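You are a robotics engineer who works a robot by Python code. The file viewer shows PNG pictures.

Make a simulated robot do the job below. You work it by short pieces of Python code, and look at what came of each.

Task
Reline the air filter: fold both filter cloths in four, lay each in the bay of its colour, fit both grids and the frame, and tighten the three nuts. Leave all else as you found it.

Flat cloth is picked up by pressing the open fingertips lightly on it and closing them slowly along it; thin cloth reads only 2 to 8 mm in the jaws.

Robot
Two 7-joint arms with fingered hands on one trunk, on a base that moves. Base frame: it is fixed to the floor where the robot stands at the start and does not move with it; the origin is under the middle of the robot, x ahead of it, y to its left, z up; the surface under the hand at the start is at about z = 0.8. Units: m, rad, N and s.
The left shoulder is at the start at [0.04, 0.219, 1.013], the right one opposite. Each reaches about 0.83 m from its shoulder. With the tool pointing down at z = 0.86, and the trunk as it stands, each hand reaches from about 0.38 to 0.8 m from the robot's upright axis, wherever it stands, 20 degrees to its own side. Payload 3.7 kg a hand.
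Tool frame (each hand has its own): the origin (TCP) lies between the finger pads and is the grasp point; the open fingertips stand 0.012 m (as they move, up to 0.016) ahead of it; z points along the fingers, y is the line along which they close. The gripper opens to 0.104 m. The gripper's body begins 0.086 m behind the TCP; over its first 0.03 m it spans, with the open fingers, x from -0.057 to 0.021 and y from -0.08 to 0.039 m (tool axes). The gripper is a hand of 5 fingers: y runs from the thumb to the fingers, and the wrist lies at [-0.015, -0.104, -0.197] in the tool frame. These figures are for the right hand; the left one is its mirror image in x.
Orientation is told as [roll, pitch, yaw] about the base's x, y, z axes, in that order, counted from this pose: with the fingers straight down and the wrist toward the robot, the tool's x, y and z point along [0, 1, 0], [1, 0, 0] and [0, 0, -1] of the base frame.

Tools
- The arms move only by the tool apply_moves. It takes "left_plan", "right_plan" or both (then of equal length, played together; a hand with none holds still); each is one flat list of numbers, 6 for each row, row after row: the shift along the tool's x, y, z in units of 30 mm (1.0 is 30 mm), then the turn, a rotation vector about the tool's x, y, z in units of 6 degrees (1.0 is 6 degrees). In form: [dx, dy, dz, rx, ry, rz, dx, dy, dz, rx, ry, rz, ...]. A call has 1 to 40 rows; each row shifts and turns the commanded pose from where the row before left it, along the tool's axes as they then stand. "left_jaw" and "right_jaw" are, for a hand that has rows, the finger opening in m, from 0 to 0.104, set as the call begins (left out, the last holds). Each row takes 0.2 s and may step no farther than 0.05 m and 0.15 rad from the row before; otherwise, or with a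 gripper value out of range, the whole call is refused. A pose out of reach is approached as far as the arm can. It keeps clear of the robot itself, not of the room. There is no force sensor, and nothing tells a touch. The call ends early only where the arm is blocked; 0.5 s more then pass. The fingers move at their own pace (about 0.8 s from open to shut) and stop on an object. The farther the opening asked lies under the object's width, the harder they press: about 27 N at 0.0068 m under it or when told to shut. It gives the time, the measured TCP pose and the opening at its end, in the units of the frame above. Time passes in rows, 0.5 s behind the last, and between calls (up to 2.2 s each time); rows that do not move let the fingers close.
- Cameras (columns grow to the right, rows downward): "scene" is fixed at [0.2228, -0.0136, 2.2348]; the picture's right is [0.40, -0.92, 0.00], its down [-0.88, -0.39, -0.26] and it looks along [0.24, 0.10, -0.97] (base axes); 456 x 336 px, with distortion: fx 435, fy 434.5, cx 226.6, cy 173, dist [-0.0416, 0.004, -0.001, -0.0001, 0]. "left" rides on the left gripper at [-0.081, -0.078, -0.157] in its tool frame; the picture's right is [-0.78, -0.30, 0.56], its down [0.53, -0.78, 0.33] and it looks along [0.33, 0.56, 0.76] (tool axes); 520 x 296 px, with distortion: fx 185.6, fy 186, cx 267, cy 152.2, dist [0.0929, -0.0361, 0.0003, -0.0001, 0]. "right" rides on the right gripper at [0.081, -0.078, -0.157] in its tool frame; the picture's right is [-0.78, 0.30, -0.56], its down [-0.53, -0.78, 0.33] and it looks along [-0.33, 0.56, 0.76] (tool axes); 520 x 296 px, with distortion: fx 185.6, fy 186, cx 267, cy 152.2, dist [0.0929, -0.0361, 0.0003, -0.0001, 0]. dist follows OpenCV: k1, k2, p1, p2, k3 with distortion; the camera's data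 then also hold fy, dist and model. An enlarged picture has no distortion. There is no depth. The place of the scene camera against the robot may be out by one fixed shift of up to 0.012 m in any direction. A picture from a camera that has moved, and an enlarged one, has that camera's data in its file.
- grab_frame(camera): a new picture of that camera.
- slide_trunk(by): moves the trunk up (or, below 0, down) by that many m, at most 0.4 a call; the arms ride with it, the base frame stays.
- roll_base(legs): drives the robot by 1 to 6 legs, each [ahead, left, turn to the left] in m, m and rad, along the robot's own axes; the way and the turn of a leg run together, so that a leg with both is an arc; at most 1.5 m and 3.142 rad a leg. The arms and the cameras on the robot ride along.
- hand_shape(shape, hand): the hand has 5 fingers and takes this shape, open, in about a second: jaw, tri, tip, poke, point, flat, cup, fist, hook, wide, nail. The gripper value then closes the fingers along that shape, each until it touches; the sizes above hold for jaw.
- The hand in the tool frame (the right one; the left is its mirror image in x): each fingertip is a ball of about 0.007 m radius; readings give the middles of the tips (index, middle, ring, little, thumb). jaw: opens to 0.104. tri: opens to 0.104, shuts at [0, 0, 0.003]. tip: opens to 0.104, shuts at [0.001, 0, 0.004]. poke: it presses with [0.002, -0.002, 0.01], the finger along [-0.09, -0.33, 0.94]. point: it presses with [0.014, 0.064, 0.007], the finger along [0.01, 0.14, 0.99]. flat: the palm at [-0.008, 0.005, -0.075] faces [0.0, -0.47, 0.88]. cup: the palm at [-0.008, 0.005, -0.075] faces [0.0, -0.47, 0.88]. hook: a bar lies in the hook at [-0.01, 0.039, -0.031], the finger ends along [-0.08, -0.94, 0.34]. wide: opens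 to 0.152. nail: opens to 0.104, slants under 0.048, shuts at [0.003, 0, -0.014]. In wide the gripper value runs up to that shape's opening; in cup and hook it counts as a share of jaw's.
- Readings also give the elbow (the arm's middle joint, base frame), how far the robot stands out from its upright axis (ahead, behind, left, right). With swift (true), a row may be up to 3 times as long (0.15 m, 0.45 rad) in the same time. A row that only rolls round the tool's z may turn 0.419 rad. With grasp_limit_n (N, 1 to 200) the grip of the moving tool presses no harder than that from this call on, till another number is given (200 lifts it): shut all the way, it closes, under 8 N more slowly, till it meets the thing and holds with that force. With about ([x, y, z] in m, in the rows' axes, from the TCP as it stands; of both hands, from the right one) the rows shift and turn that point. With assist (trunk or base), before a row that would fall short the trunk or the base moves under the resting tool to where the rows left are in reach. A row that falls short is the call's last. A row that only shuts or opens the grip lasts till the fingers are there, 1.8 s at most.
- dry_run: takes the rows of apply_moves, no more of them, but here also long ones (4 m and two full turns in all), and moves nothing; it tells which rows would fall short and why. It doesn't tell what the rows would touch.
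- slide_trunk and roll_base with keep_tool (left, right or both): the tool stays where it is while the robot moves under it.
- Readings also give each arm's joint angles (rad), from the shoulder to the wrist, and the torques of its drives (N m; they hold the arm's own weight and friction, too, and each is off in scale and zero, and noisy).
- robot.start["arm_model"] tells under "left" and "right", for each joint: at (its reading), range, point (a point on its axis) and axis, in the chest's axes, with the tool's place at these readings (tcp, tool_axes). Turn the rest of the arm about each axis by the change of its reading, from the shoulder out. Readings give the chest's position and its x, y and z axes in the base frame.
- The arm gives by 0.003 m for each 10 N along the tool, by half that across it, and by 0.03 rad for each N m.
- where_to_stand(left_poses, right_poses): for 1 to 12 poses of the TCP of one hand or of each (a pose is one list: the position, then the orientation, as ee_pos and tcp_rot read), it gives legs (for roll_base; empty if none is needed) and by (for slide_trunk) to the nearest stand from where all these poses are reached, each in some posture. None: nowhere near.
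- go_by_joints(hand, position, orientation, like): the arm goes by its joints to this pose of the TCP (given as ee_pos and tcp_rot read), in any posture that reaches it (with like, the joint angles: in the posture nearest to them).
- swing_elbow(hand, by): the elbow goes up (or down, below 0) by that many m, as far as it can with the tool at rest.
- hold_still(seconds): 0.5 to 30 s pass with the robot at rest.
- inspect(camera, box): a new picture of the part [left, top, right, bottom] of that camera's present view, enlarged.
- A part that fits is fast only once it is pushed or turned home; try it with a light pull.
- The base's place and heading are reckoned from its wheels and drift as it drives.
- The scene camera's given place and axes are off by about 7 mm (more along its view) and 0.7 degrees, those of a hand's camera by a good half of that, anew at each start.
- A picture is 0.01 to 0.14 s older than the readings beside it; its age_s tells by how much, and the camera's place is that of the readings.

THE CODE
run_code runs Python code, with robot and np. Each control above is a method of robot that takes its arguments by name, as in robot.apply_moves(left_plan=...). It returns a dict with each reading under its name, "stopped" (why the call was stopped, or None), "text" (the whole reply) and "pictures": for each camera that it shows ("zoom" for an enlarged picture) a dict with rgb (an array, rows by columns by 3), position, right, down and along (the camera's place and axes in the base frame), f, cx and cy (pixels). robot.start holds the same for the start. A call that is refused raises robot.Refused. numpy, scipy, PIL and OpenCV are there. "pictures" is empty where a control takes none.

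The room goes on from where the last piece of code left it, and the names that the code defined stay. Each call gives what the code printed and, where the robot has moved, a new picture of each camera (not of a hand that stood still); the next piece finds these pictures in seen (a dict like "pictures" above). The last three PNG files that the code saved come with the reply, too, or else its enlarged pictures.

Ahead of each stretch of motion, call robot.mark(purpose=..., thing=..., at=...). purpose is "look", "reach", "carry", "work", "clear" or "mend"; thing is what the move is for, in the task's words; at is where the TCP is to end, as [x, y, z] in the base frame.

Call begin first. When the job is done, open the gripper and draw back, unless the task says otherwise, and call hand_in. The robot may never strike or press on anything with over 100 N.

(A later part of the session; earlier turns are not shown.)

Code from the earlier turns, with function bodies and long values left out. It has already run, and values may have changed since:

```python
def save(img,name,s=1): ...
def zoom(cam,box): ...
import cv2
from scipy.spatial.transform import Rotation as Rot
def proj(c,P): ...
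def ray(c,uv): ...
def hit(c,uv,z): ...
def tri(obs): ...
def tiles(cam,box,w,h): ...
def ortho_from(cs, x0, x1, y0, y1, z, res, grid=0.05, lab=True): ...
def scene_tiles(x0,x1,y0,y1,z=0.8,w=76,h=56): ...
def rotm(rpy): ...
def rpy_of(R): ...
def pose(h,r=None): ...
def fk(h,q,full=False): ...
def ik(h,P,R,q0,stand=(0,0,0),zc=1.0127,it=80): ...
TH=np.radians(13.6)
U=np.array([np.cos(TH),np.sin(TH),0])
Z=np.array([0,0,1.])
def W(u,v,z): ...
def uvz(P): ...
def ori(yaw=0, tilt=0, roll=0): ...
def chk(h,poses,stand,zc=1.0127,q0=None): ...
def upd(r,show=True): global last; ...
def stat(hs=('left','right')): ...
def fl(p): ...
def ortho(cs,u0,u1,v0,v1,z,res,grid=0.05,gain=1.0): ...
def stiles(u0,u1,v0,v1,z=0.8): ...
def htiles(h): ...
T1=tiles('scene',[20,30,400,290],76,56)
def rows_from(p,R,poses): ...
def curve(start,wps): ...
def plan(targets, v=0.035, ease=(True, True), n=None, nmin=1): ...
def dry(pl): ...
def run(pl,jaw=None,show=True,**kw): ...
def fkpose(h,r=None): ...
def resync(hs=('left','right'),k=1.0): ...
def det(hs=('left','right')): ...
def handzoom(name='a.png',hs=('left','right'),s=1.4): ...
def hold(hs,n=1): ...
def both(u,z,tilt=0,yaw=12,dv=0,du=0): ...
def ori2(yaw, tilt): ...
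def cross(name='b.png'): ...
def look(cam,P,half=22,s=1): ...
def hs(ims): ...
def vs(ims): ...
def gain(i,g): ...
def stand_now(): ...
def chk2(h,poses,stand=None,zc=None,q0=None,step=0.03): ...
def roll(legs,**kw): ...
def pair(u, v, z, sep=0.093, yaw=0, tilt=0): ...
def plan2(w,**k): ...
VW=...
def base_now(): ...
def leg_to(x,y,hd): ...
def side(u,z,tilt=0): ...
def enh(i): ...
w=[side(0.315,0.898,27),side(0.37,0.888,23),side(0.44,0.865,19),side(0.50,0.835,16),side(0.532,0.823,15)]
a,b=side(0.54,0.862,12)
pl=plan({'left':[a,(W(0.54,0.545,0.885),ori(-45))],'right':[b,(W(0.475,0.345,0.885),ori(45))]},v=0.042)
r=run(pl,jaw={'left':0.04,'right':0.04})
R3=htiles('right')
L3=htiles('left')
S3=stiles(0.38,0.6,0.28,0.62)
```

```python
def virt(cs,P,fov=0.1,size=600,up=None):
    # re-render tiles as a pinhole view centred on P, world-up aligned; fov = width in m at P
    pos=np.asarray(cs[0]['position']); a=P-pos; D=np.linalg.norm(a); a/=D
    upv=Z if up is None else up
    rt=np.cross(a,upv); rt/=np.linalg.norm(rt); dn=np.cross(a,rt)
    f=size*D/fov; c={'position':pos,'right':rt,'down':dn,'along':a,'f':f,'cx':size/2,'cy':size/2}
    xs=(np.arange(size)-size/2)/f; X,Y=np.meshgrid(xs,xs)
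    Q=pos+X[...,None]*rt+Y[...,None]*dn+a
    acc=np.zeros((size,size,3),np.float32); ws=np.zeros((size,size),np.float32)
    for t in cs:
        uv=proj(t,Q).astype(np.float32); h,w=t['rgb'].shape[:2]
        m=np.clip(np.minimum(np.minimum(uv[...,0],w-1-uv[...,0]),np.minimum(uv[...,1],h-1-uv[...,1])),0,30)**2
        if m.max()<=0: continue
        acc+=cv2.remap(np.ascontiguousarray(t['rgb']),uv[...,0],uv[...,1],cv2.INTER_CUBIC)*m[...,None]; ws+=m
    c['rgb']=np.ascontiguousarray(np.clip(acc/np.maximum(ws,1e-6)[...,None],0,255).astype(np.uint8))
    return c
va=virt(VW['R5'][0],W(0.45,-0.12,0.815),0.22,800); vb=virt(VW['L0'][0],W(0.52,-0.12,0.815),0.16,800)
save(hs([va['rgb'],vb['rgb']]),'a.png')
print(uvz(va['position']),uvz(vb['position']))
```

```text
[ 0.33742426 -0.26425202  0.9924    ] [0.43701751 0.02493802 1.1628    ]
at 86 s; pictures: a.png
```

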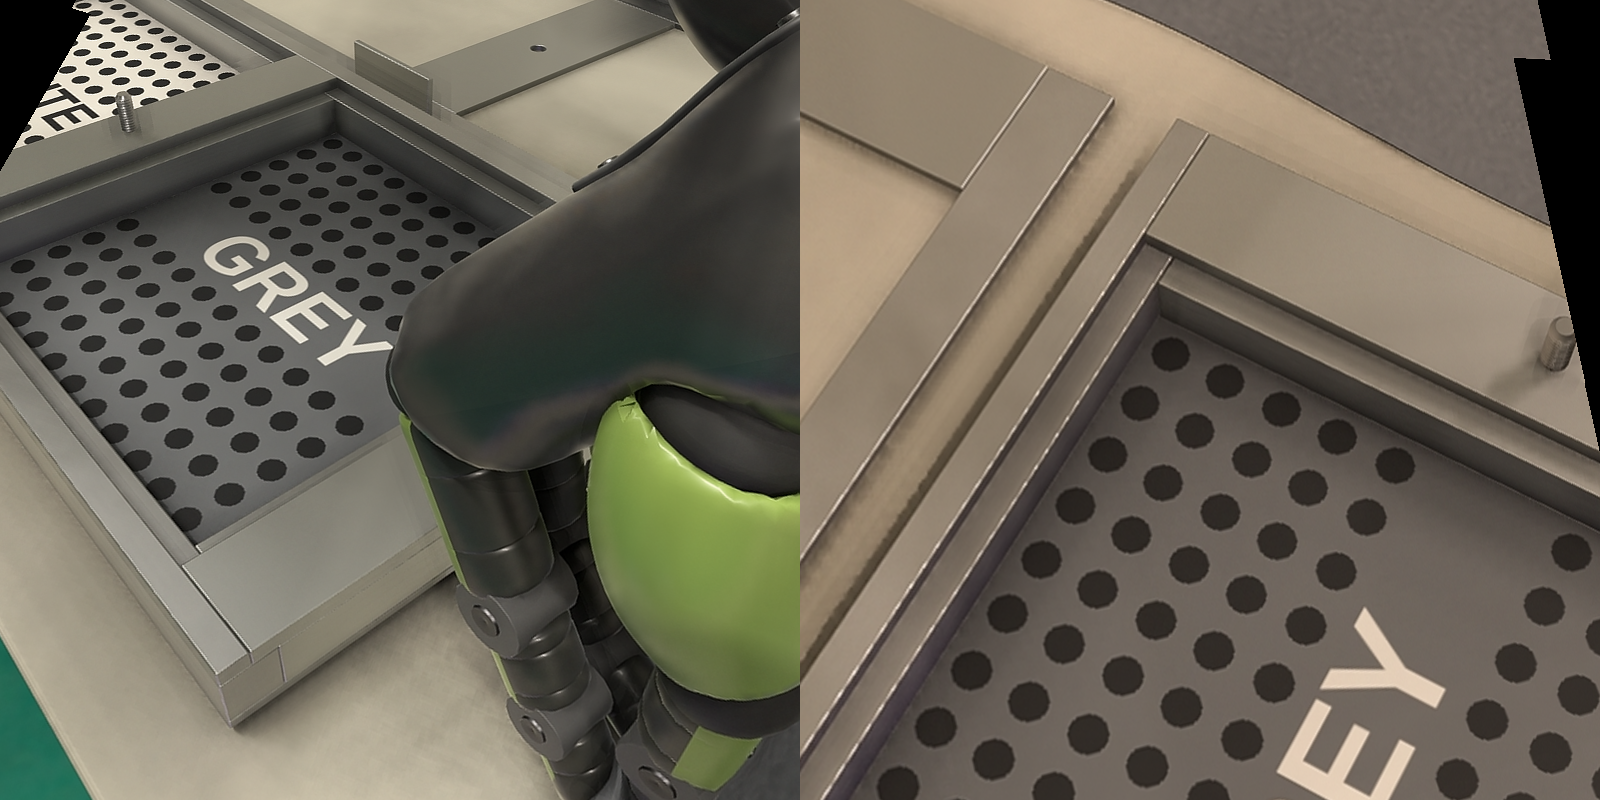

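```python
def vert(c,base_uv,z0,top_uv):
    B=hit(c,base_uv,z0); zs=np.arange(z0-0.04,z0+0.06,0.0001)
    d=[np.linalg.norm(proj(c,[B[0],B[1],z])-top_uv) for z in zs]; i=int(np.argmin(d)); return uvz(B).round(4),round(zs[i],4),round(d[i],1)
print('outer',vert(va,(231,727),0.7995,(217,676)))
for zt in (0.8195,):
    print('ledge',vert(va,(331,78),zt,(332,90)))
    print('floor',vert(va,(335,100),zt-0.005,(337,132)))
    print('stud',vert(va,(128,130),zt,(124,95)))
    print('ledge2',vert(vb,(343,236),zt,(343,247)))
    print('floor2',vert(vb,(359,283),zt-0.005,(360,318)))
    print('stud2',vert(vb,(755,361),zt,(762,326)))
print('tab',vert(va,(434,112),0.8,(431,78)))
save(ortho(T1,0.35,0.79,-0.2,0.31,0.82,0.0004,0.05),'a.png')
save(hs([virt(VW['R5'][0],W(0.51,0.035,0.82),0.12,700)['rgb'],virt(VW['R8'][0],W(0.47,0.25,0.82),0.12,700)['rgb']]),'b.png')
```

```text
outer (array([ 0.3673, -0.1658,  0.7995]), np.float64(0.8214), np.float64(0.3))
ledge (array([0.5433, 0.0464, 0.8195]), np.float64(0.8142), np.float64(0.4))
floor (array([0.5389, 0.0376, 0.8145]), np.float64(0.8001), np.float64(0.3))
stud (array([0.4564, 0.0576, 0.8195]), np.float64(0.8333), np.float64(3.7))
ledge2 (array([ 0.5477, -0.1448,  0.8195]), np.float64(0.815), np.float64(0.6))
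floor2 (array([ 0.5408, -0.1392,  0.8145]), np.float64(0.7992), np.float64(0.4))
stud2 (array([ 0.4618, -0.1608,  0.8195]), np.float64(0.8336), np.float64(5.5))
tab (array([0.583 , 0.0262, 0.8   ]), np.float64(0.8155), np.float64(3.9))
at 86 s; pictures: a.png, b.png
```

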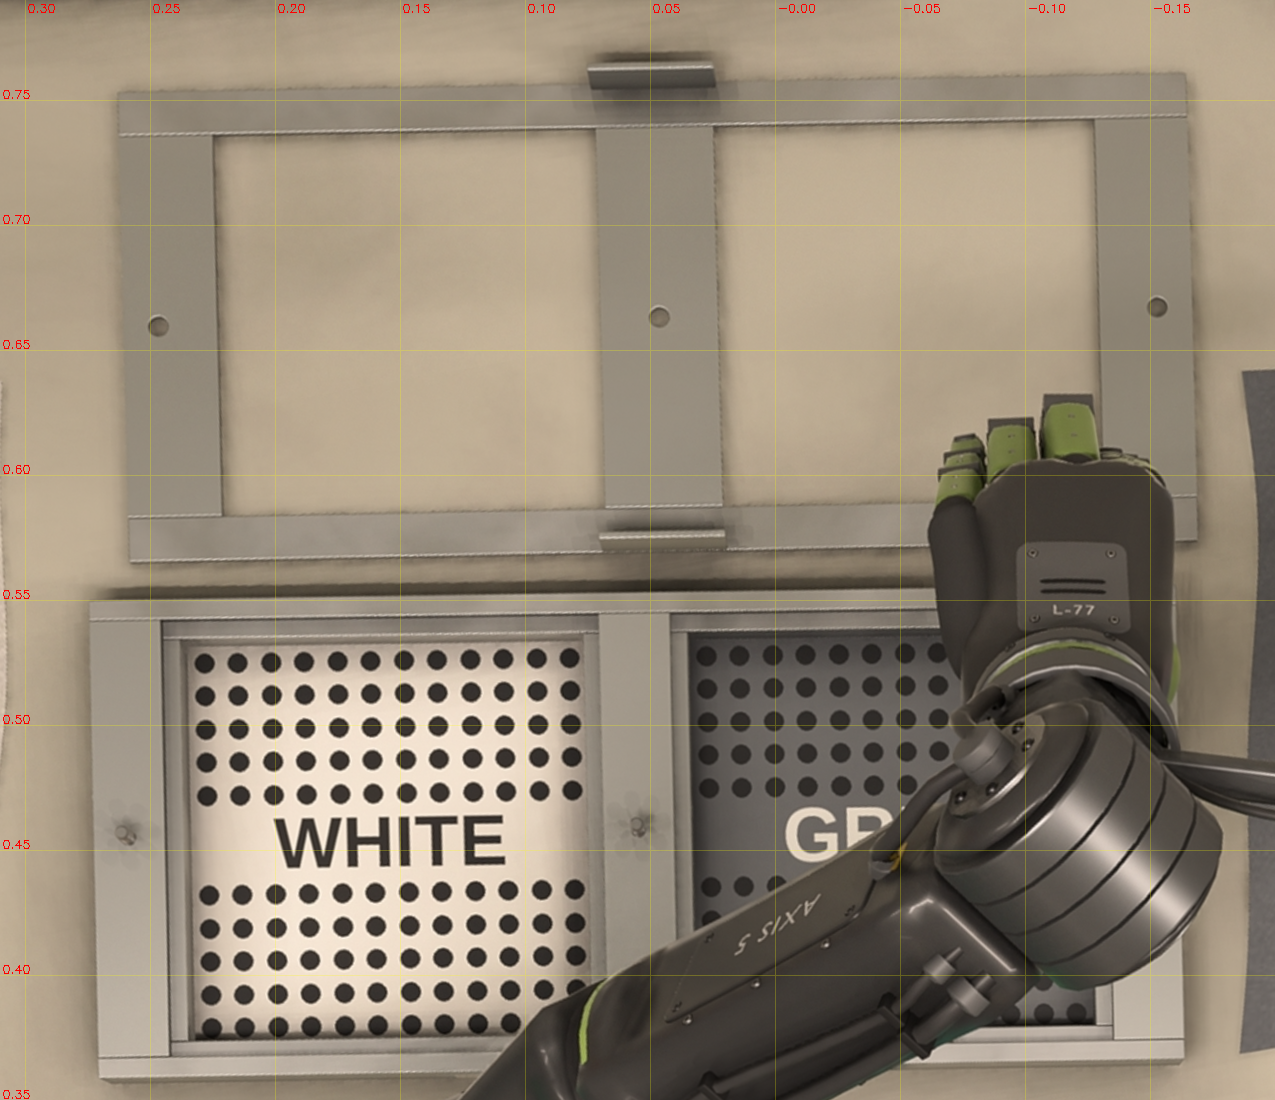

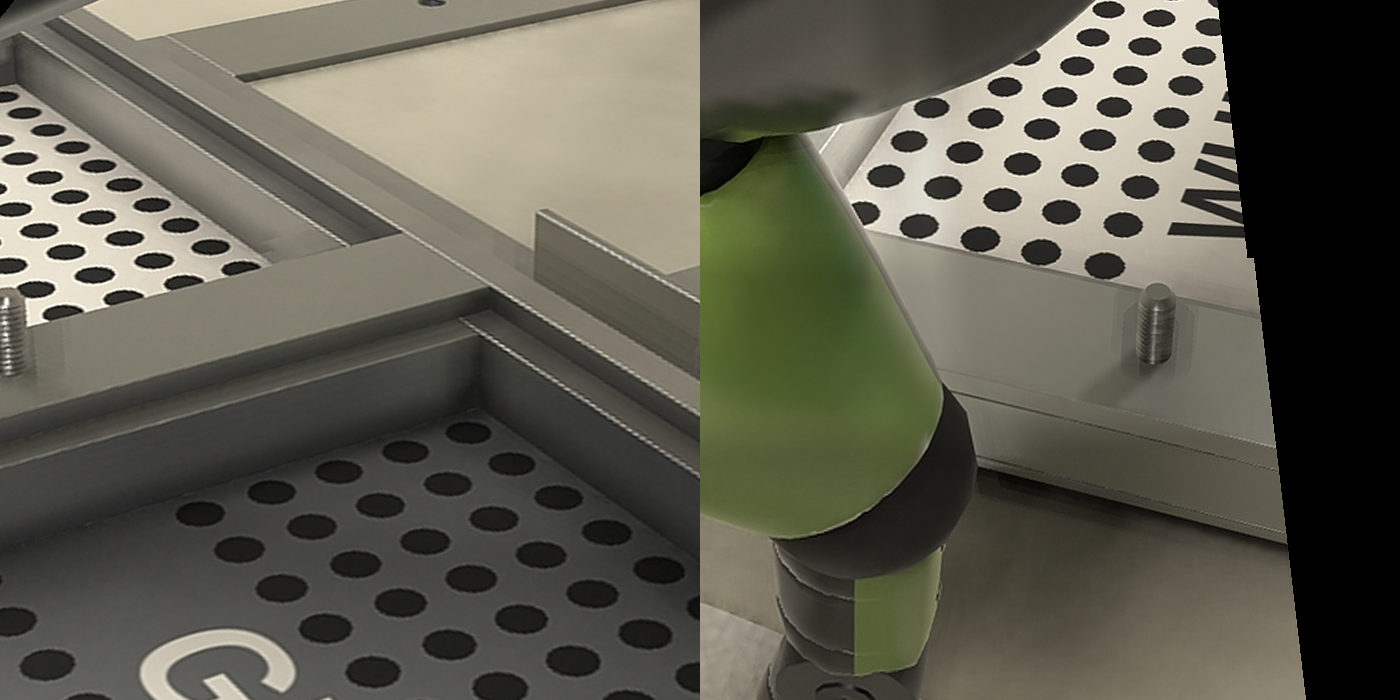

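```python
c=virt(VW['R8'][0],W(0.47,0.25,0.82),0.12,700); print('left stud',uvz(hit(c,(454,355),0.8215)))
gL=W(0.535,0.4435,0.8102); gR=W(0.441,0.4455,0.8102)
pl=plan({'left':[(W(0.54,0.48,0.868),ori(-80)),(gL+0.025*Z,ori(-91))],'right':[(W(0.445,0.41,0.868),ori(78)),(gR+0.025*Z,ori(89))]},v=0.04)
r=dry(pl)
if 'every row is in reach' in r['text']:
    robot.mark(purpose='reach',thing='white filter cloth',at=fl(gR))
    r=run(pl)
    r=run(plan({'left':[(gL,ori(-91))],'right':[(gR,ori(89))]},v=0.01)); det()
    R3=htiles('right'); L3=htiles('left')
    save(hs([ortho(c,0.36,0.66,0.26,0.63,0.802,0.0005,0.05,1.0) for c in (L3,R3)]),'a.png')
```

```text
left stud [0.45254992 0.24646549 0.8215    ]
every row is in reach
left fingertips at the last pose, as now bent (base frame): [[0.417, 0.53, 0.831], [0.433, 0.533, 0.831], [0.449, 0.537, 0.835], [0.464, 0.538, 0.847], [0.41, 0.585, 0.832]]
right fingertips at the last pose, as now bent (base frame): [[0.312, 0.563, 0.831], [0.329, 0.567, 0.831], [0.346, 0.57, 0.835], [0.36, 0.576, 0.847], [0.33, 0.511, 0.832]]
t 87.9 base [-0.0963, 0.454, 0.245] chest [-0.0975, 0.4564, 1.0161]
  left uvz [0.5363 0.4438 0.8355] w 0.0389  err(uvz mm) [1.3 0.3 0.3] rot [-0.2  0.1 -0.1]
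  right uvz [0.4412 0.4471 0.8366] w 0.0394  err(uvz mm) [0.2 1.6 1.4] rot [-0.2  0.2 -0. ]
t 89.0 base [-0.0963, 0.454, 0.245] chest [-0.0987, 0.4566, 1.0163]
  left uvz [0.5364 0.4438 0.8128] w 0.0393  err(uvz mm) [1.4 0.3 2.6] rot [-0.2 -0.  -0. ]
  right uvz [0.4414 0.4475 0.8124] w 0.0396  err(uvz mm) [0.4 2.  2.2] rot [-0.1  0.  -0.3]
left fk [0.534  0.4432 0.8152] tq [14.66, 0.67, 5.05, 2.8, 0.34, 0.57, -0.13] tips [[-0.0058, 0.0273, 0.0046], [0.0112, 0.0268, 0.004], [0.027, 0.0276, 0.0011], [0.0415, 0.0285, -0.0122], [0.0, -0.028, 0.003]]
right fk [0.4398 0.4481 0.8142] tq [13.21, -0.96, 5.19, 1.29, 0.31, 0.23, 0.0] tips [[0.0061, 0.0266, 0.0042], [-0.0112, 0.0277, 0.0026], [-0.0279, 0.0271, -0.0003], [-0.0434, 0.0288, -0.0118], [-0.0006, -0.0277, 0.0034]]
at 89 s; pictures: scene, right, left, a.png
```

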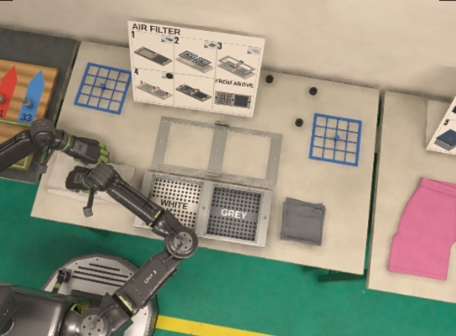

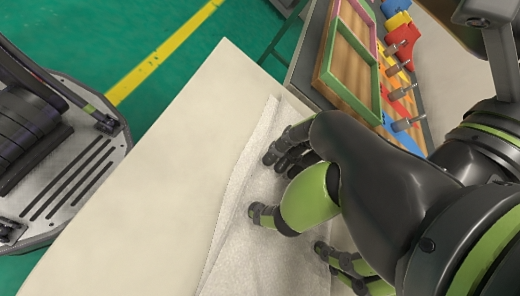

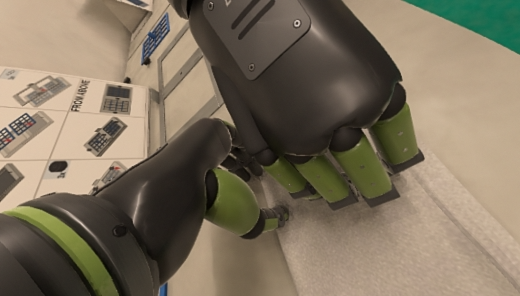

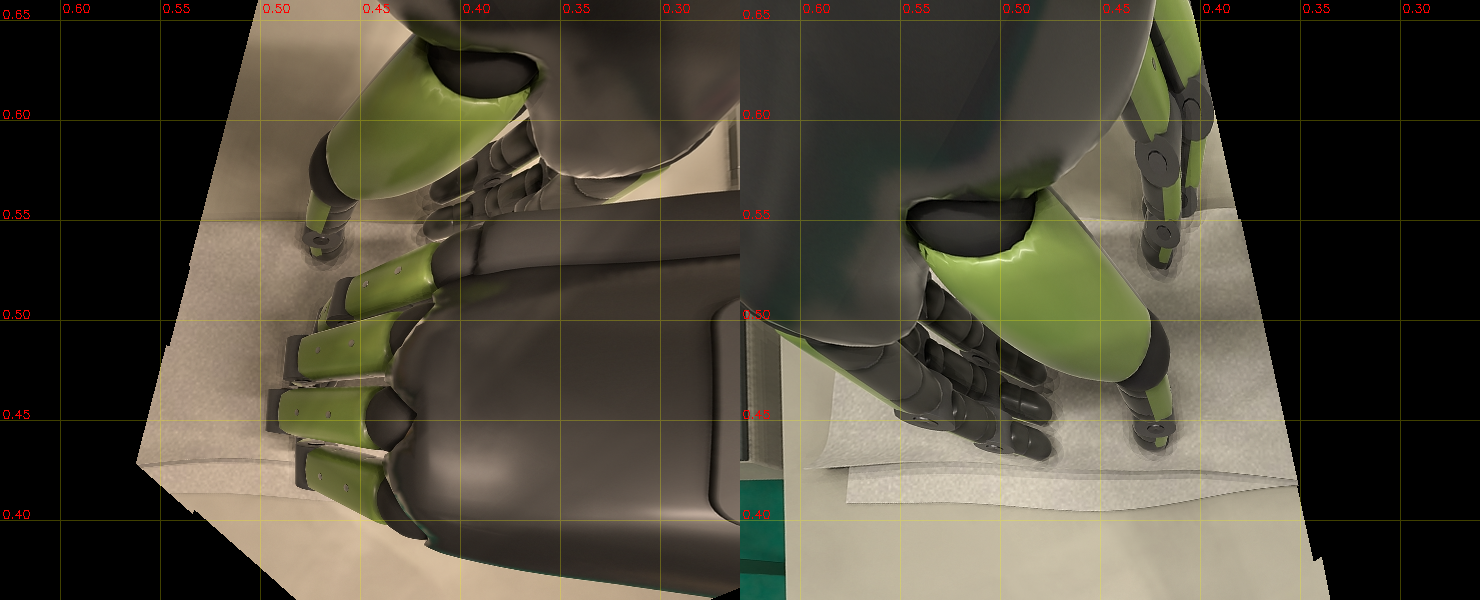

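```python
robot.mark(purpose='work',thing='white filter cloth',at=fl(gR))
r=run(hold(['left','right'],9),jaw={'left':0,'right':0},grasp_limit_n=7); det()
def pair(u,v,z,sep=0.094,yaw=0,tilt=0):
    Rz=Rot.from_euler('z',np.radians(yaw)).as_matrix(); d=Rz@U*sep/2; c=W(u,v,z)
    Rt=Rot.from_rotvec(Rz@U*np.radians(tilt)).as_matrix()
    return (c+d,Rt@ori(-90+yaw)),(c-d,Rt@ori(90+yaw))
w=[pair(0.488,0.4445,0.86,yaw=-1),pair(0.47,0.4445,0.93),pair(0.42,0.43,0.98)]
pl=plan2(w,v=0.028); r=dry(pl)
if 'every row is in reach' in r['text']:
    robot.mark(purpose='work',thing='white filter cloth',at=fl(w[-1][1][0]))
    r=run(pl,jaw={'left':0,'right':0},grasp_limit_n=15); det()
    save(hs([zoom('left',[200,100,480,296])['rgb'],zoom('right',[100,100,380,296])['rgb']]),'b.png',1.5)
```

```text
t 91.3 base [-0.0963, 0.454, 0.245] chest [-0.0987, 0.4556, 1.0157]
  left uvz [0.5359 0.4426 0.8147] w 0.0  err(uvz mm) [ 0.9 -0.9  4.5] rot [-0.2 -0.2 -0.2]
  right uvz [0.4416 0.448  0.8137] w 0.0  err(uvz mm) [0.6 2.5 3.5] rot [-0.   0.1 -0.3]
left fk [0.5341 0.442  0.8158] tq [12.98, 1.3, 3.76, 2.72, 0.06, 0.23, -0.06] tips [[-0.0058, 0.0052, 0.0059], [0.0103, 0.0043, 0.0046], [0.0276, -0.0001, 0.0008], [0.0431, 0.002, -0.0127], [-0.0007, -0.0091, 0.0051]]
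right fk [0.4398 0.4469 0.8158] tq [11.44, 0.37, 4.18, 1.05, -0.08, -0.24, 0.02] tips [[0.0061, 0.0045, 0.0038], [-0.0112, 0.0027, 0.005], [-0.0283, -0.0004, 0.0013], [-0.0435, 0.0027, -0.0118], [-0.001, -0.0117, 0.0043]]
every row is in reach
left fingertips at the last pose, as now bent (base frame): [[0.349, 0.521, 0.975], [0.365, 0.527, 0.975], [0.38, 0.536, 0.98], [0.396, 0.536, 0.992], [0.351, 0.536, 0.975]]
right fingertips at the last pose, as now bent (base frame): [[0.255, 0.51, 0.975], [0.271, 0.514, 0.976], [0.289, 0.513, 0.979], [0.303, 0.519, 0.992], [0.265, 0.499, 0.976]]
t 93.8 base [-0.0963, 0.454, 0.245] chest [-0.098, 0.4557, 1.0148]
  left uvz [0.4682 0.4289 0.9792] w 0.0  err(uvz mm) [ 1.2 -1.1 -0.8] rot [ 0.1  0.  -0.4]
  right uvz [0.3752 0.4323 0.9802] w 0.0  err(uvz mm) [2.2 2.3 0.2] rot [ 0.1  0.1 -0.2]
left fk [0.4664 0.4287 0.9804] tq [15.22, 1.52, 5.76, 1.12, 0.4, 0.8, -0.18] tips [[-0.0064, 0.0058, 0.0046], [0.0092, 0.0039, 0.0048], [0.027, -0.001, 0.0003], [0.0431, 0.002, -0.0127], [-0.0019, -0.0074, 0.0044]]
right fk [0.3728 0.4311 0.9803] tq [13.58, -0.89, 6.48, -0.98, 0.41, 0.55, 0.05] tips [[0.0091, 0.0039, 0.0051], [-0.012, 0.0062, 0.0039], [-0.0283, -0.0004, 0.0013], [-0.0435, 0.0027, -0.0118], [-0.0025, -0.0055, 0.0041]]
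at 95 s; pictures: scene, right, left, b.png
```

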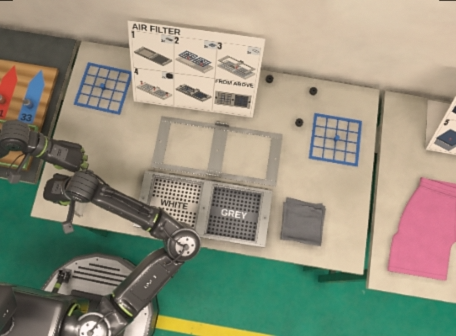

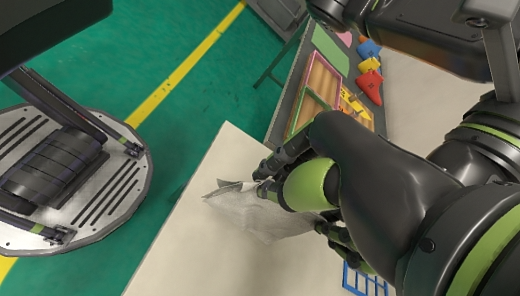

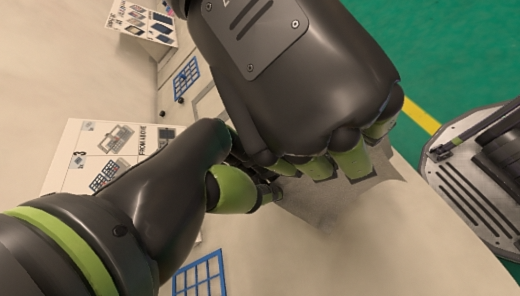

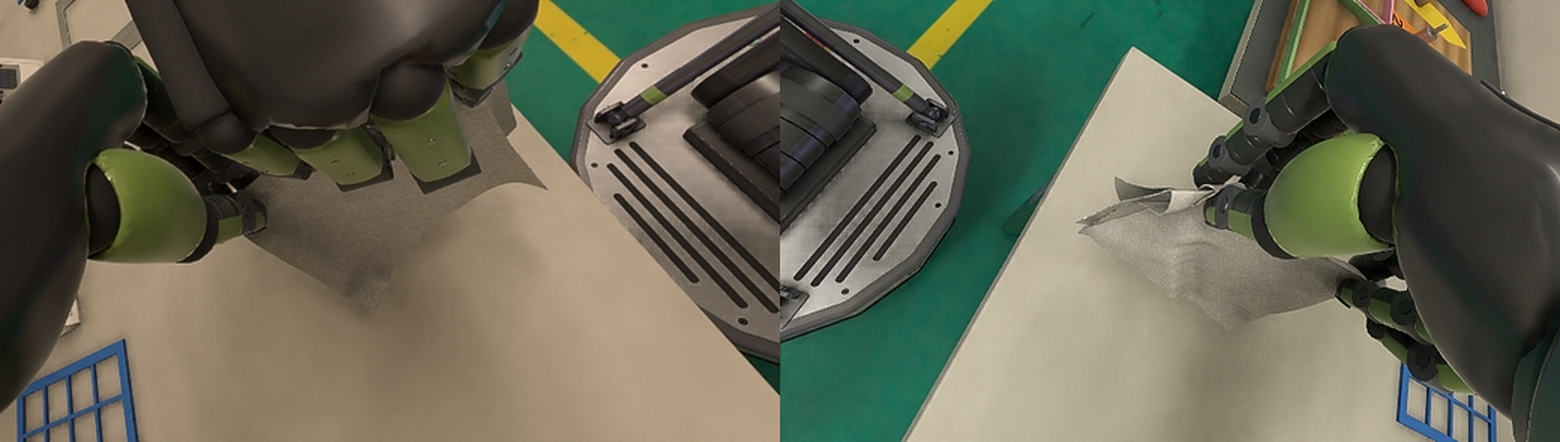

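```python
print(uvz([*base_now()[:2],0]),base_now()[2],TH)
t=W(0.055,0.04,0); leg=leg_to(t[0],t[1],base_now()[2]); print(leg)
robot.mark(purpose='carry',thing='white filter cloth',at=fl(W(0.414,0.205,0.835)))
r=roll([leg])
R3=htiles('right'); L3=htiles('left'); VW['L10']=(L3,'left',4); VW['R10']=(R3,'right',4)
save(hs([ortho(c,0.32,0.8,-0.3,0.32,0.8215,0.0008,0.05,1.0) for c in (L3,R3)]),'a.png')
```

```text
[0.01190208 0.46596656 0.        ] 0.2431839425082159 0.23736477827122882
[0.040618432058897716, -0.42621013532763874, 0.0]
t 97.3 base [0.0447, 0.059, 0.247] chest [0.0439, 0.0611, 1.0141]
  left uvz [0.5143 0.0132 0.9789] w 0.0  err(uvz mm) [0. 0. 0.] rot [0. 0. 0.]
  right uvz [0.421  0.0165 0.9795] w 0.0  err(uvz mm) [0. 0. 0.] rot [0. 0. 0.]
at 98 s; pictures: scene, right, left, a.png
```

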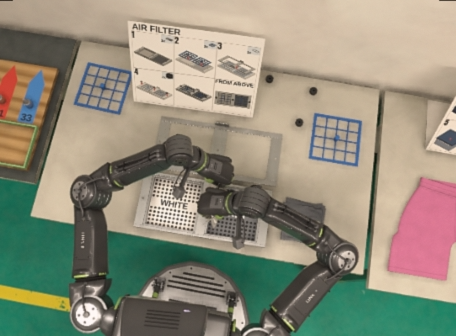

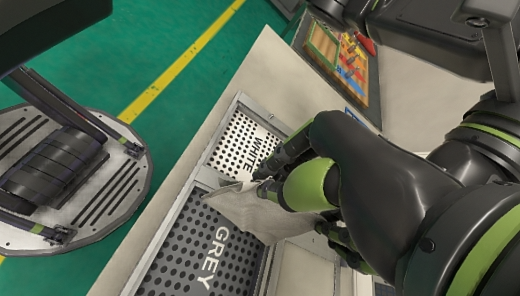

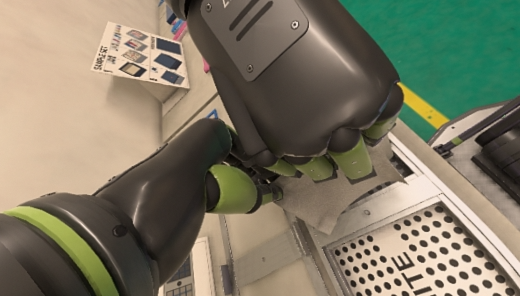

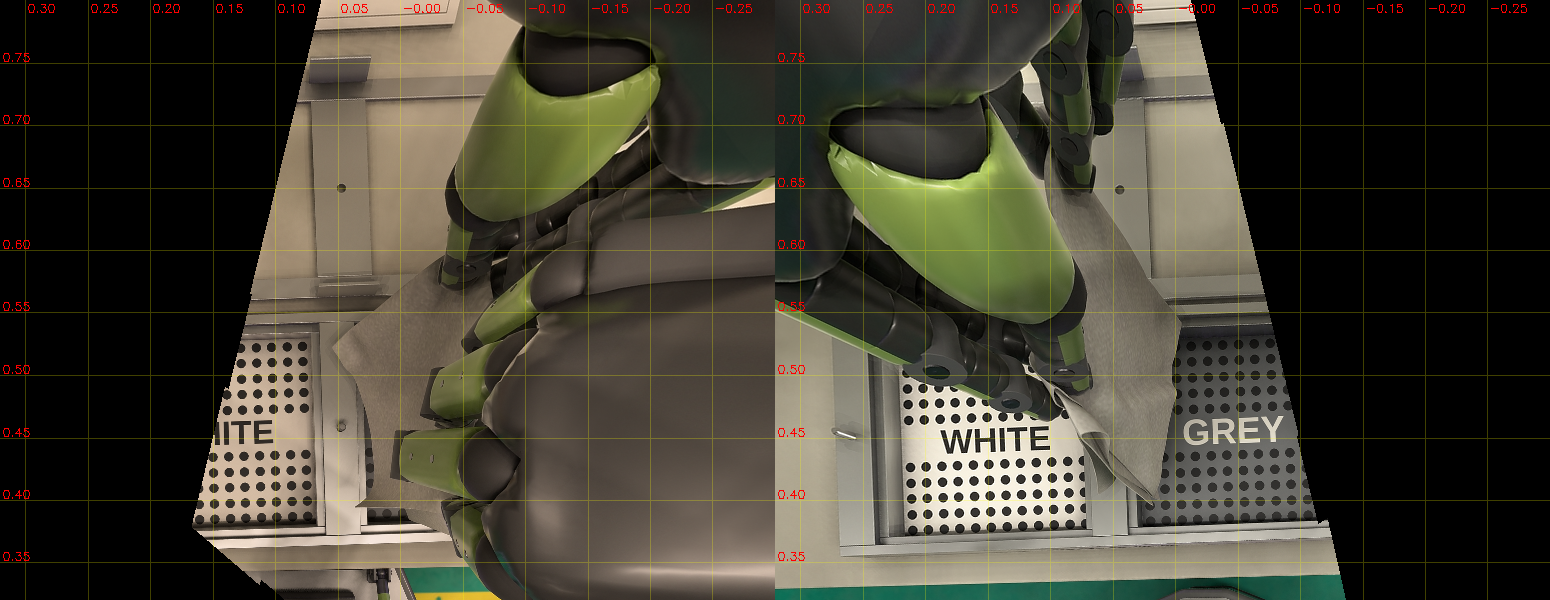

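```python
w=[pair(0.468,-0.018,0.955,yaw=1.5),pair(0.468,-0.018,0.93,yaw=1.5),pair(0.467,0.02,0.917,yaw=1.5),pair(0.466,0.08,0.898,yaw=1.5,tilt=-5),pair(0.4645,0.135,0.876,yaw=1.5,tilt=-10)]
pl=plan2(w,v=0.024); r=dry(pl); print(len(pl['left']))
if 'every row is in reach' in r['text']:
    robot.mark(purpose='carry',thing='white filter cloth',at=fl(w[-1][1][0]))
    r=run(pl)
    save(hs([zoom('left',[200,100,480,296])['rgb'],zoom('right',[100,100,380,296])['rgb']]),'b.png',1.5)
```

```text
every row is in reach
left fingertips at the last pose, as now bent (base frame): [[0.46, 0.244, 0.873], [0.476, 0.251, 0.872], [0.491, 0.261, 0.876], [0.506, 0.264, 0.889], [0.462, 0.259, 0.871]]
right fingertips at the last pose, as now bent (base frame): [[0.365, 0.228, 0.871], [0.385, 0.234, 0.871], [0.401, 0.234, 0.875], [0.415, 0.242, 0.888], [0.378, 0.221, 0.873]]
12
t 101.0 base [0.0447, 0.059, 0.247] chest [0.045, 0.0619, 1.017]
  left uvz [0.5108 0.1384 0.8778] w 0.0  err(uvz mm) [-0.7  2.1  1.8] rot [ 0.1 -0.1  0.2]
  right uvz [0.4165 0.1328 0.8752] w 0.0  err(uvz mm) [-1.  -1.  -0.8] rot [ 0.2 -0.   0. ]
at 101 s; pictures: scene, right, left, b.png
```

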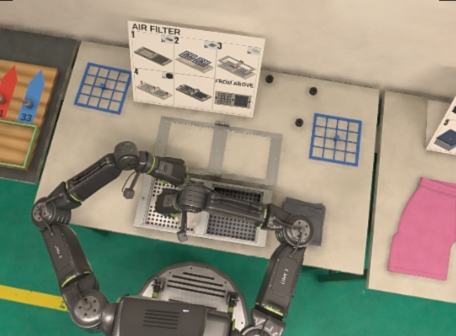

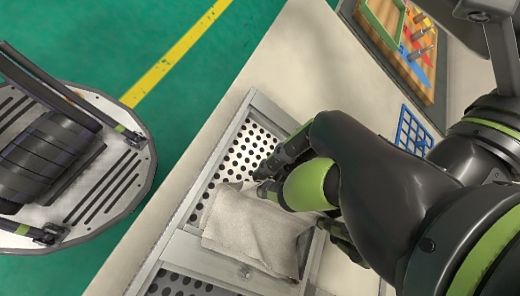

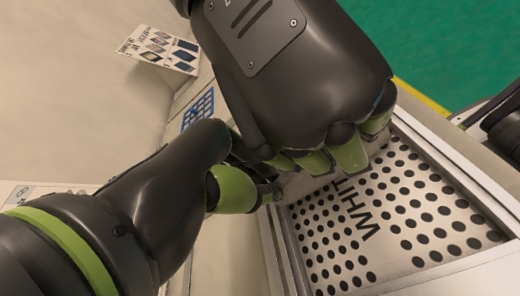

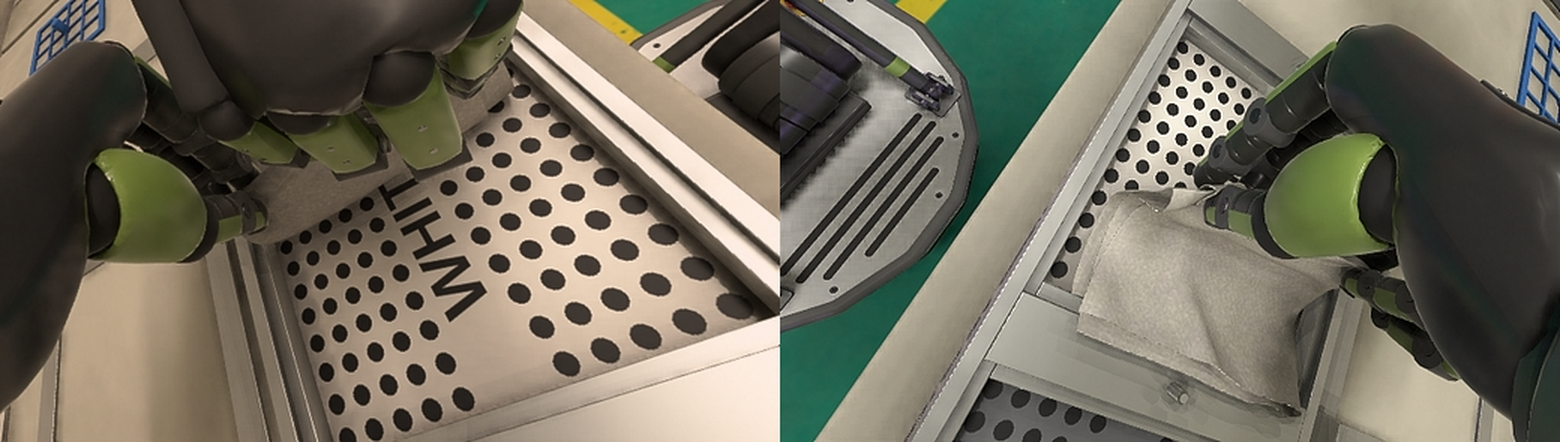

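```python
R3=htiles('right'); L3=htiles('left'); VW['L11']=(L3,'left',4); VW['R11']=(R3,'right',4)
save(hs([ortho(c,0.35,0.58,0.0,0.29,0.8215,0.0004,0.02,1.0) for c in (L3,R3)]),'a.png')
```

```text
at 101 s; pictures: a.png
```

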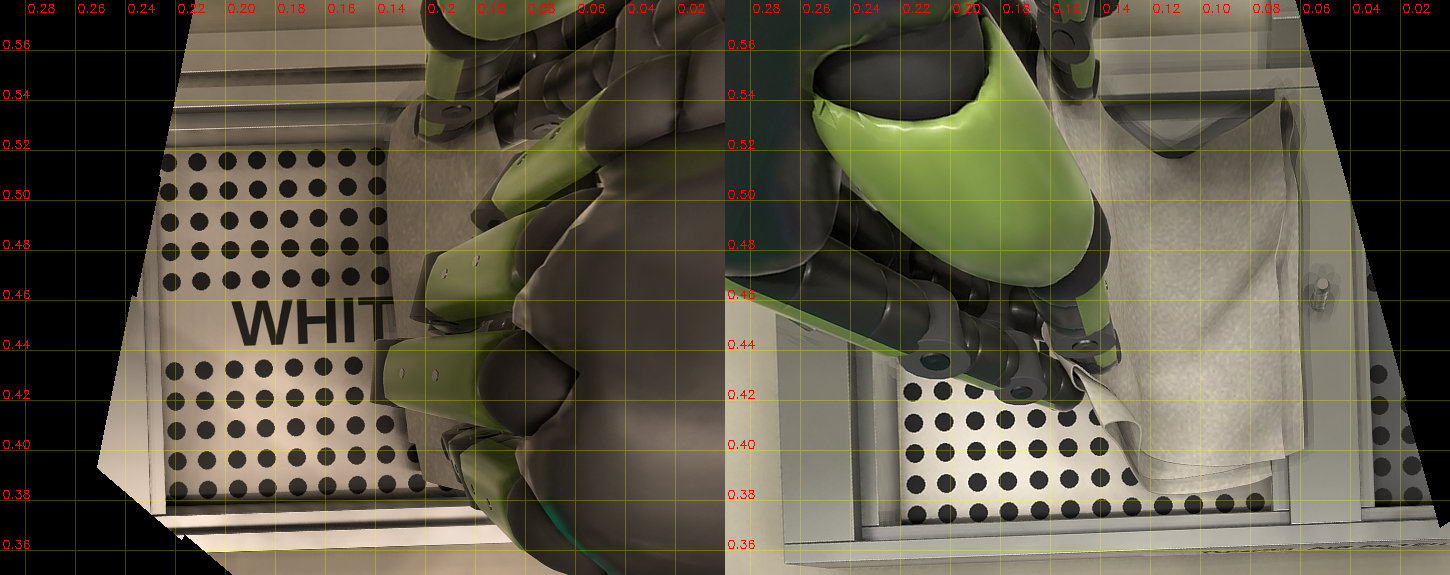

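```python
w=[pair(0.4615,0.175,0.851,yaw=1.5,tilt=-13),pair(0.4605,0.199,0.835,yaw=1.5,tilt=-15)]
robot.mark(purpose='carry',thing='white filter cloth',at=fl(w[-1][1][0]))
r=run(plan2(w,v=0.02))
R3=htiles('right'); L3=htiles('left'); S3=stiles(0.36,0.56,0.04,0.28)
save(hs([ortho(c,0.35,0.58,0.0,0.29,0.81,0.0005,0.02,1.0) for c in (L3,R3,S3)]),'a.png')
```

```text
t 103.3 base [0.0447, 0.059, 0.247] chest [0.0446, 0.0628, 1.0198]
  left uvz [0.5071 0.2005 0.8344] w 0.0  err(uvz mm) [-0.4  0.3 -0.6] rot [ 0.  -0.2  0.2]
  right uvz [0.4143 0.196  0.8354] w 0.0  err(uvz mm) [ 0.8 -1.8  0.4] rot [-0.1  0.2 -0.2]
at 103 s; pictures: scene, right, left, a.png
```

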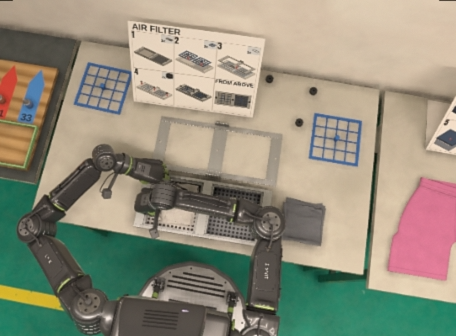

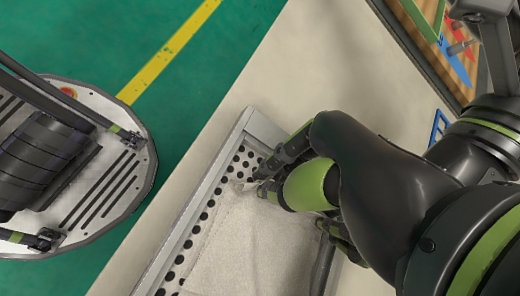

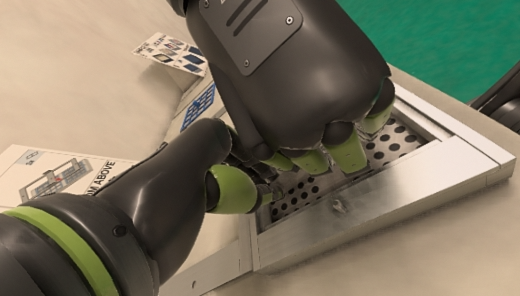

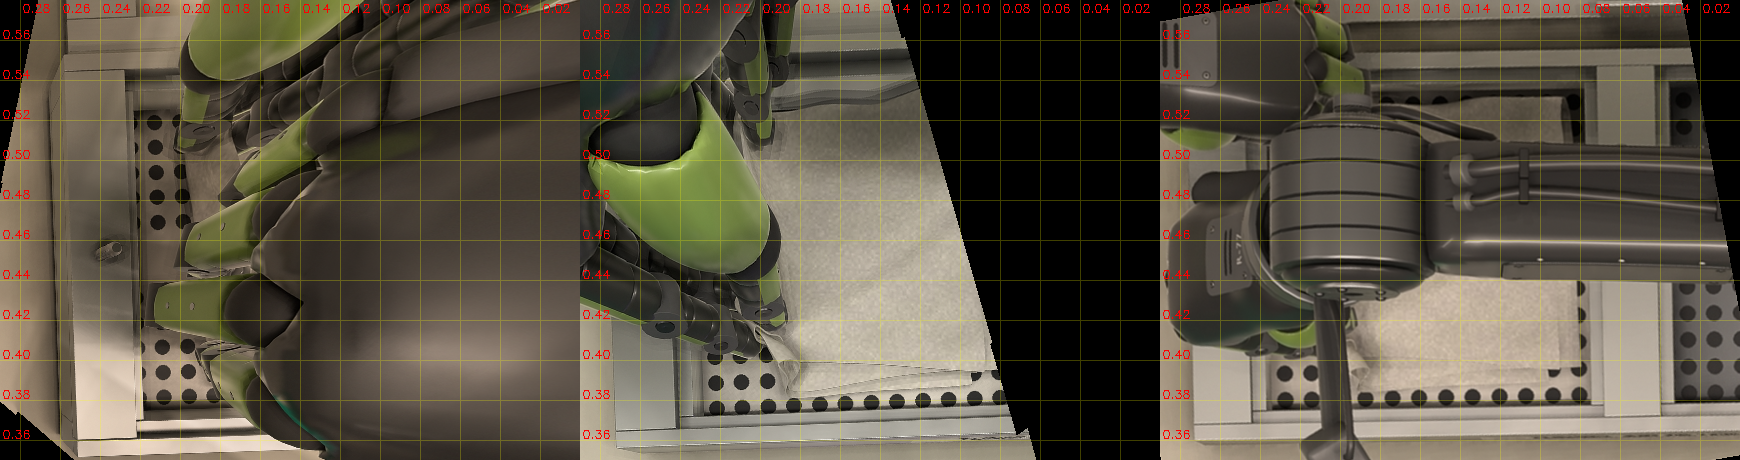

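```python
robot.mark(purpose='clear',thing='white filter cloth',at=fl(W(0.414,0.2,0.875)))
r=run(hold(['left','right'],1),jaw={'left':0.025,'right':0.025},grasp_limit_n=200,show=False)
w=[pair(0.4605,0.2,0.872,yaw=1.5,tilt=-12),pair(0.462,0.13,0.90,tilt=-4),pair(0.466,-0.12,0.90),pair(0.468,-0.233,0.865)]
pl=plan2(w,v=0.046); r=dry(pl); print(len(pl['left']))
if 'every row is in reach' in r['text']:
    robot.mark(purpose='reach',thing='grey filter cloth',at=fl(w[-1][1][0]))
    r=run(pl,jaw={'left':0.034,'right':0.034})
    R3=htiles('right'); L3=htiles('left'); S3=stiles(0.36,0.56,0.04,0.28); VW['L12']=(L3,'left',4); VW['R12']=(R3,'right',4)
    save(hs([ortho(c,0.35,0.58,-0.38,-0.09,0.805,0.0005,0.02,1.2) for c in (L3,R3)]+[ortho(S3,0.35,0.58,0.0,0.29,0.81,0.0005,0.02,1.0)]),'a.png')
```

```text
left hand would fall short: row 13 (row 13: joint 2 at its end (1 is at the shoulder); short by 0.005 m and 0.0 rad; no clear posture reaches the last pose from here; it does with the base 0.0 m ahead and -0.1 to the left and the trunk moved by -0.15; with assist the robot looks for a place from which the rows are in reach)
left fingertips at the last pose, as now bent (base frame): [[0.554, -0.126, 0.861], [0.571, -0.122, 0.861], [0.588, -0.118, 0.865], [0.602, -0.116, 0.878], [0.551, -0.085, 0.862]]
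right fingertips at the last pose, as now bent (base frame): [[0.453, -0.111, 0.861], [0.469, -0.108, 0.861], [0.485, -0.103, 0.865], [0.5, -0.098, 0.877], [0.468, -0.149, 0.862]]
13
at 105 s; pictures: scene, right, left
```

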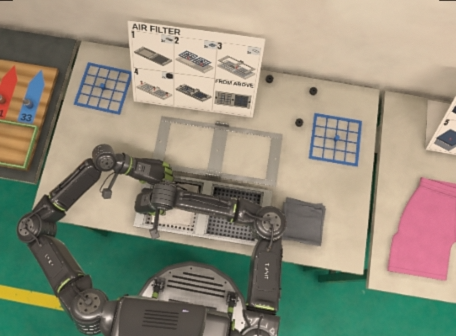

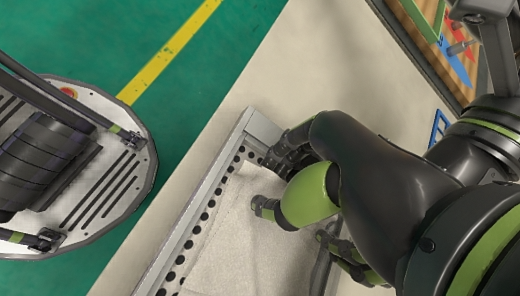

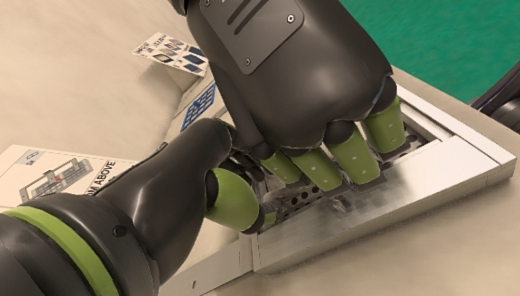

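```python
w=[pair(0.4605,0.2,0.872,yaw=1.5,tilt=-12),pair(0.462,0.13,0.895,tilt=-4),pair(0.466,-0.04,0.895)]
pl=plan2(w,v=0.046); print(len(pl['left']))
robot.mark(purpose='reach',thing='grey filter cloth',at=fl(W(0.421,-0.235,0.85)))
r=run(pl,jaw={'left':0.034,'right':0.034})
r=roll([[0,-0.11,0]])
w=[pair(0.467,-0.21,0.875),pair(0.468,-0.233,0.845)]
pl=plan2(w,v=0.035); r=dry(pl)
if 'every row is in reach' in r['text']:
    r=run(pl)
    R3=htiles('right'); L3=htiles('left'); S3=stiles(0.36,0.56,0.04,0.28); VW['L12']=(L3,'left',5); VW['R12']=(R3,'right',5)
    save(hs([ortho(c,0.35,0.58,-0.38,-0.09,0.805,0.0005,0.02,1.2) for c in (L3,R3)]+[ortho(S3,0.35,0.58,0.0,0.29,0.81,0.0005,0.02,1.0)]),'a.png')
```

```text
9
t 107.6 base [0.0447, 0.059, 0.247] chest [0.045, 0.0601, 1.0133]
  left uvz [ 0.5119 -0.0391  0.8948] w 0.033  err(uvz mm) [-1.1  0.9 -0.2] rot [ 0.1 -0.  -0.1]
  right uvz [ 0.4183 -0.0395  0.8966] w 0.0338  err(uvz mm) [-0.7  0.5  1.6] rot [-0.1 -0.2 -0.2]
t 109.4 base [0.0669, -0.0462, 0.249] chest [0.0713, -0.0479, 1.0133]
  left uvz [ 0.5147 -0.1499  0.8966] w 0.033  err(uvz mm) [0. 0. 0.] rot [0. 0. 0.]
  right uvz [ 0.4194 -0.1508  0.8974] w 0.0338  err(uvz mm) [0. 0. 0.] rot [0. 0. 0.]
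every row is in reach
left fingertips at the last pose, as now bent (base frame): [[0.554, -0.13, 0.84], [0.571, -0.126, 0.84], [0.588, -0.123, 0.844], [0.603, -0.121, 0.856], [0.549, -0.082, 0.841]]
right fingertips at the last pose, as now bent (base frame): [[0.453, -0.107, 0.84], [0.469, -0.102, 0.84], [0.485, -0.098, 0.844], [0.5, -0.091, 0.856], [0.47, -0.152, 0.841]]
t 110.9 base [0.067, -0.0461, 0.249] chest [0.0721, -0.0492, 1.013]
  left uvz [ 0.5145 -0.2331  0.8408] w 0.033  err(uvz mm) [-0.5 -0.1 -4.2] rot [ 0.1 -0.   0. ]
  right uvz [ 0.4207 -0.232   0.8447] w 0.0338  err(uvz mm) [-0.3  1.  -0.3] rot [ 0.2  0.1 -0.1]
at 111 s; pictures: scene, right, left, a.png
```

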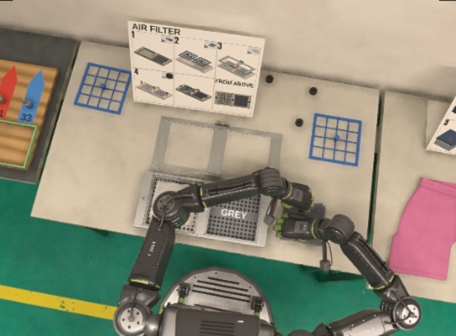

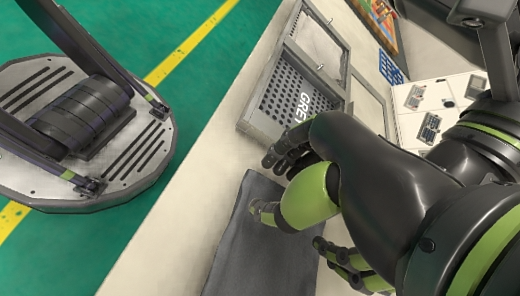

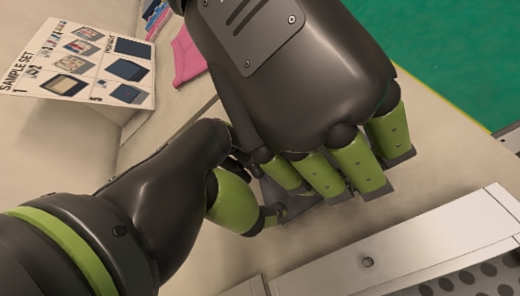

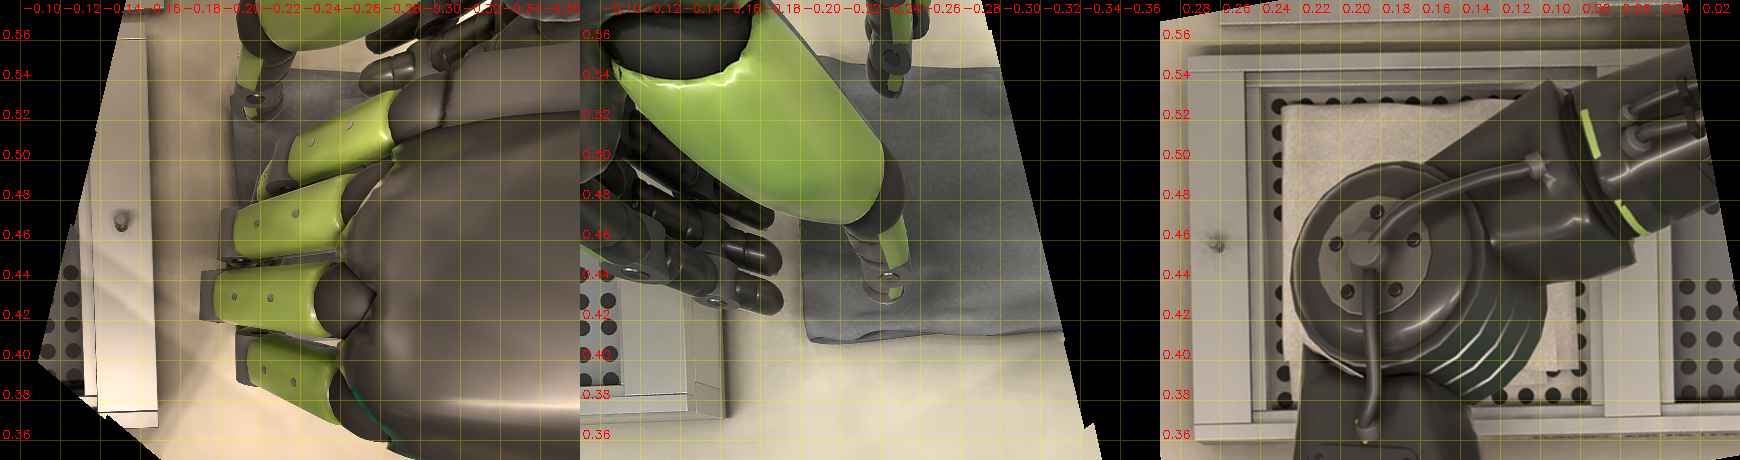

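```python
resync(k=0.7)
a,b=pair(0.4715,-0.232,0.811); a2,b2=pair(0.4715,-0.232,0.824)
robot.mark(purpose='reach',thing='grey filter cloth',at=fl(b[0]))
r=run(plan2([(a2,b2),(a,b)],v=0.012)); det()
r=run(hold(['left','right'],8),jaw={'left':0,'right':0},grasp_limit_n=7); det()
S3=stiles(0.38,0.58,-0.37,-0.18)
save(gain(hs([zoom('left',[200,130,420,280])['rgb'],zoom('right',[160,140,380,290])['rgb'],ortho(S3,0.36,0.58,-0.38,-0.15,0.805,0.0007,0.05)]),1.4),'b.png',1.3)
```

```text
t 112.4 base [0.067, -0.0462, 0.249] chest [0.0706, -0.0502, 1.0126]
  left uvz [ 0.5184 -0.2326  0.8136] w 0.0341  err(uvz mm) [-0.1 -0.6  2.6] rot [-0.  -0.3 -0. ]
  right uvz [ 0.4259 -0.232   0.8134] w 0.0346  err(uvz mm) [ 1.4 -0.   2.4] rot [ 0.  -0.2 -0.1]
left fk [ 0.5171 -0.2337  0.8137] tq [13.64, -0.16, 4.76, 2.17, 0.18, 0.5, -0.15] tips [[-0.0064, 0.0238, 0.0042], [0.0107, 0.0245, 0.0037], [0.0281, 0.0248, -0.0002], [0.043, 0.0266, -0.0115], [-0.0005, -0.0248, 0.0036]]
right fk [ 0.4235 -0.2339  0.8131] tq [7.51, 2.6, 3.55, 1.07, -0.11, 0.12, 0.02] tips [[0.0061, 0.0237, 0.0042], [-0.0113, 0.0238, 0.0041], [-0.0273, 0.0235, -0.0002], [-0.0439, 0.0273, -0.0115], [0.0003, -0.0245, 0.0029]]
t 114.5 base [0.067, -0.0461, 0.249] chest [0.0705, -0.0501, 1.0125]
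  left uvz [ 0.5194 -0.2312  0.8153] w 0.0002  err(uvz mm) [0.9 0.8 4.3] rot [-0.  -0.3 -0. ]
  right uvz [ 0.4263 -0.2324  0.8137] w 0.0024  err(uvz mm) [ 1.8 -0.4  2.7] rot [-0.1 -0.4 -0. ]
left fk [ 0.517  -0.2339  0.8151] tq [13.64, 1.15, 4.35, 2.36, 0.12, 0.26, -0.15] tips [[-0.0069, 0.006, 0.0051], [0.0113, 0.0039, 0.0043], [0.0282, -0.0005, 0.0006], [0.0432, 0.0013, -0.0117], [-0.0013, -0.0121, 0.0048]]
right fk [ 0.4243 -0.2346  0.8137] tq [7.78, 2.82, 3.31, 0.95, 0.15, -0.09, 0.0] tips [[0.0056, 0.001, 0.0026], [-0.0112, 0.0022, 0.0035], [-0.027, 0.0005, 0.0006], [-0.0429, 0.0022, -0.0123], [-0.0013, -0.0178, 0.0026]]
at 115 s; pictures: scene, right, left, b.png
```

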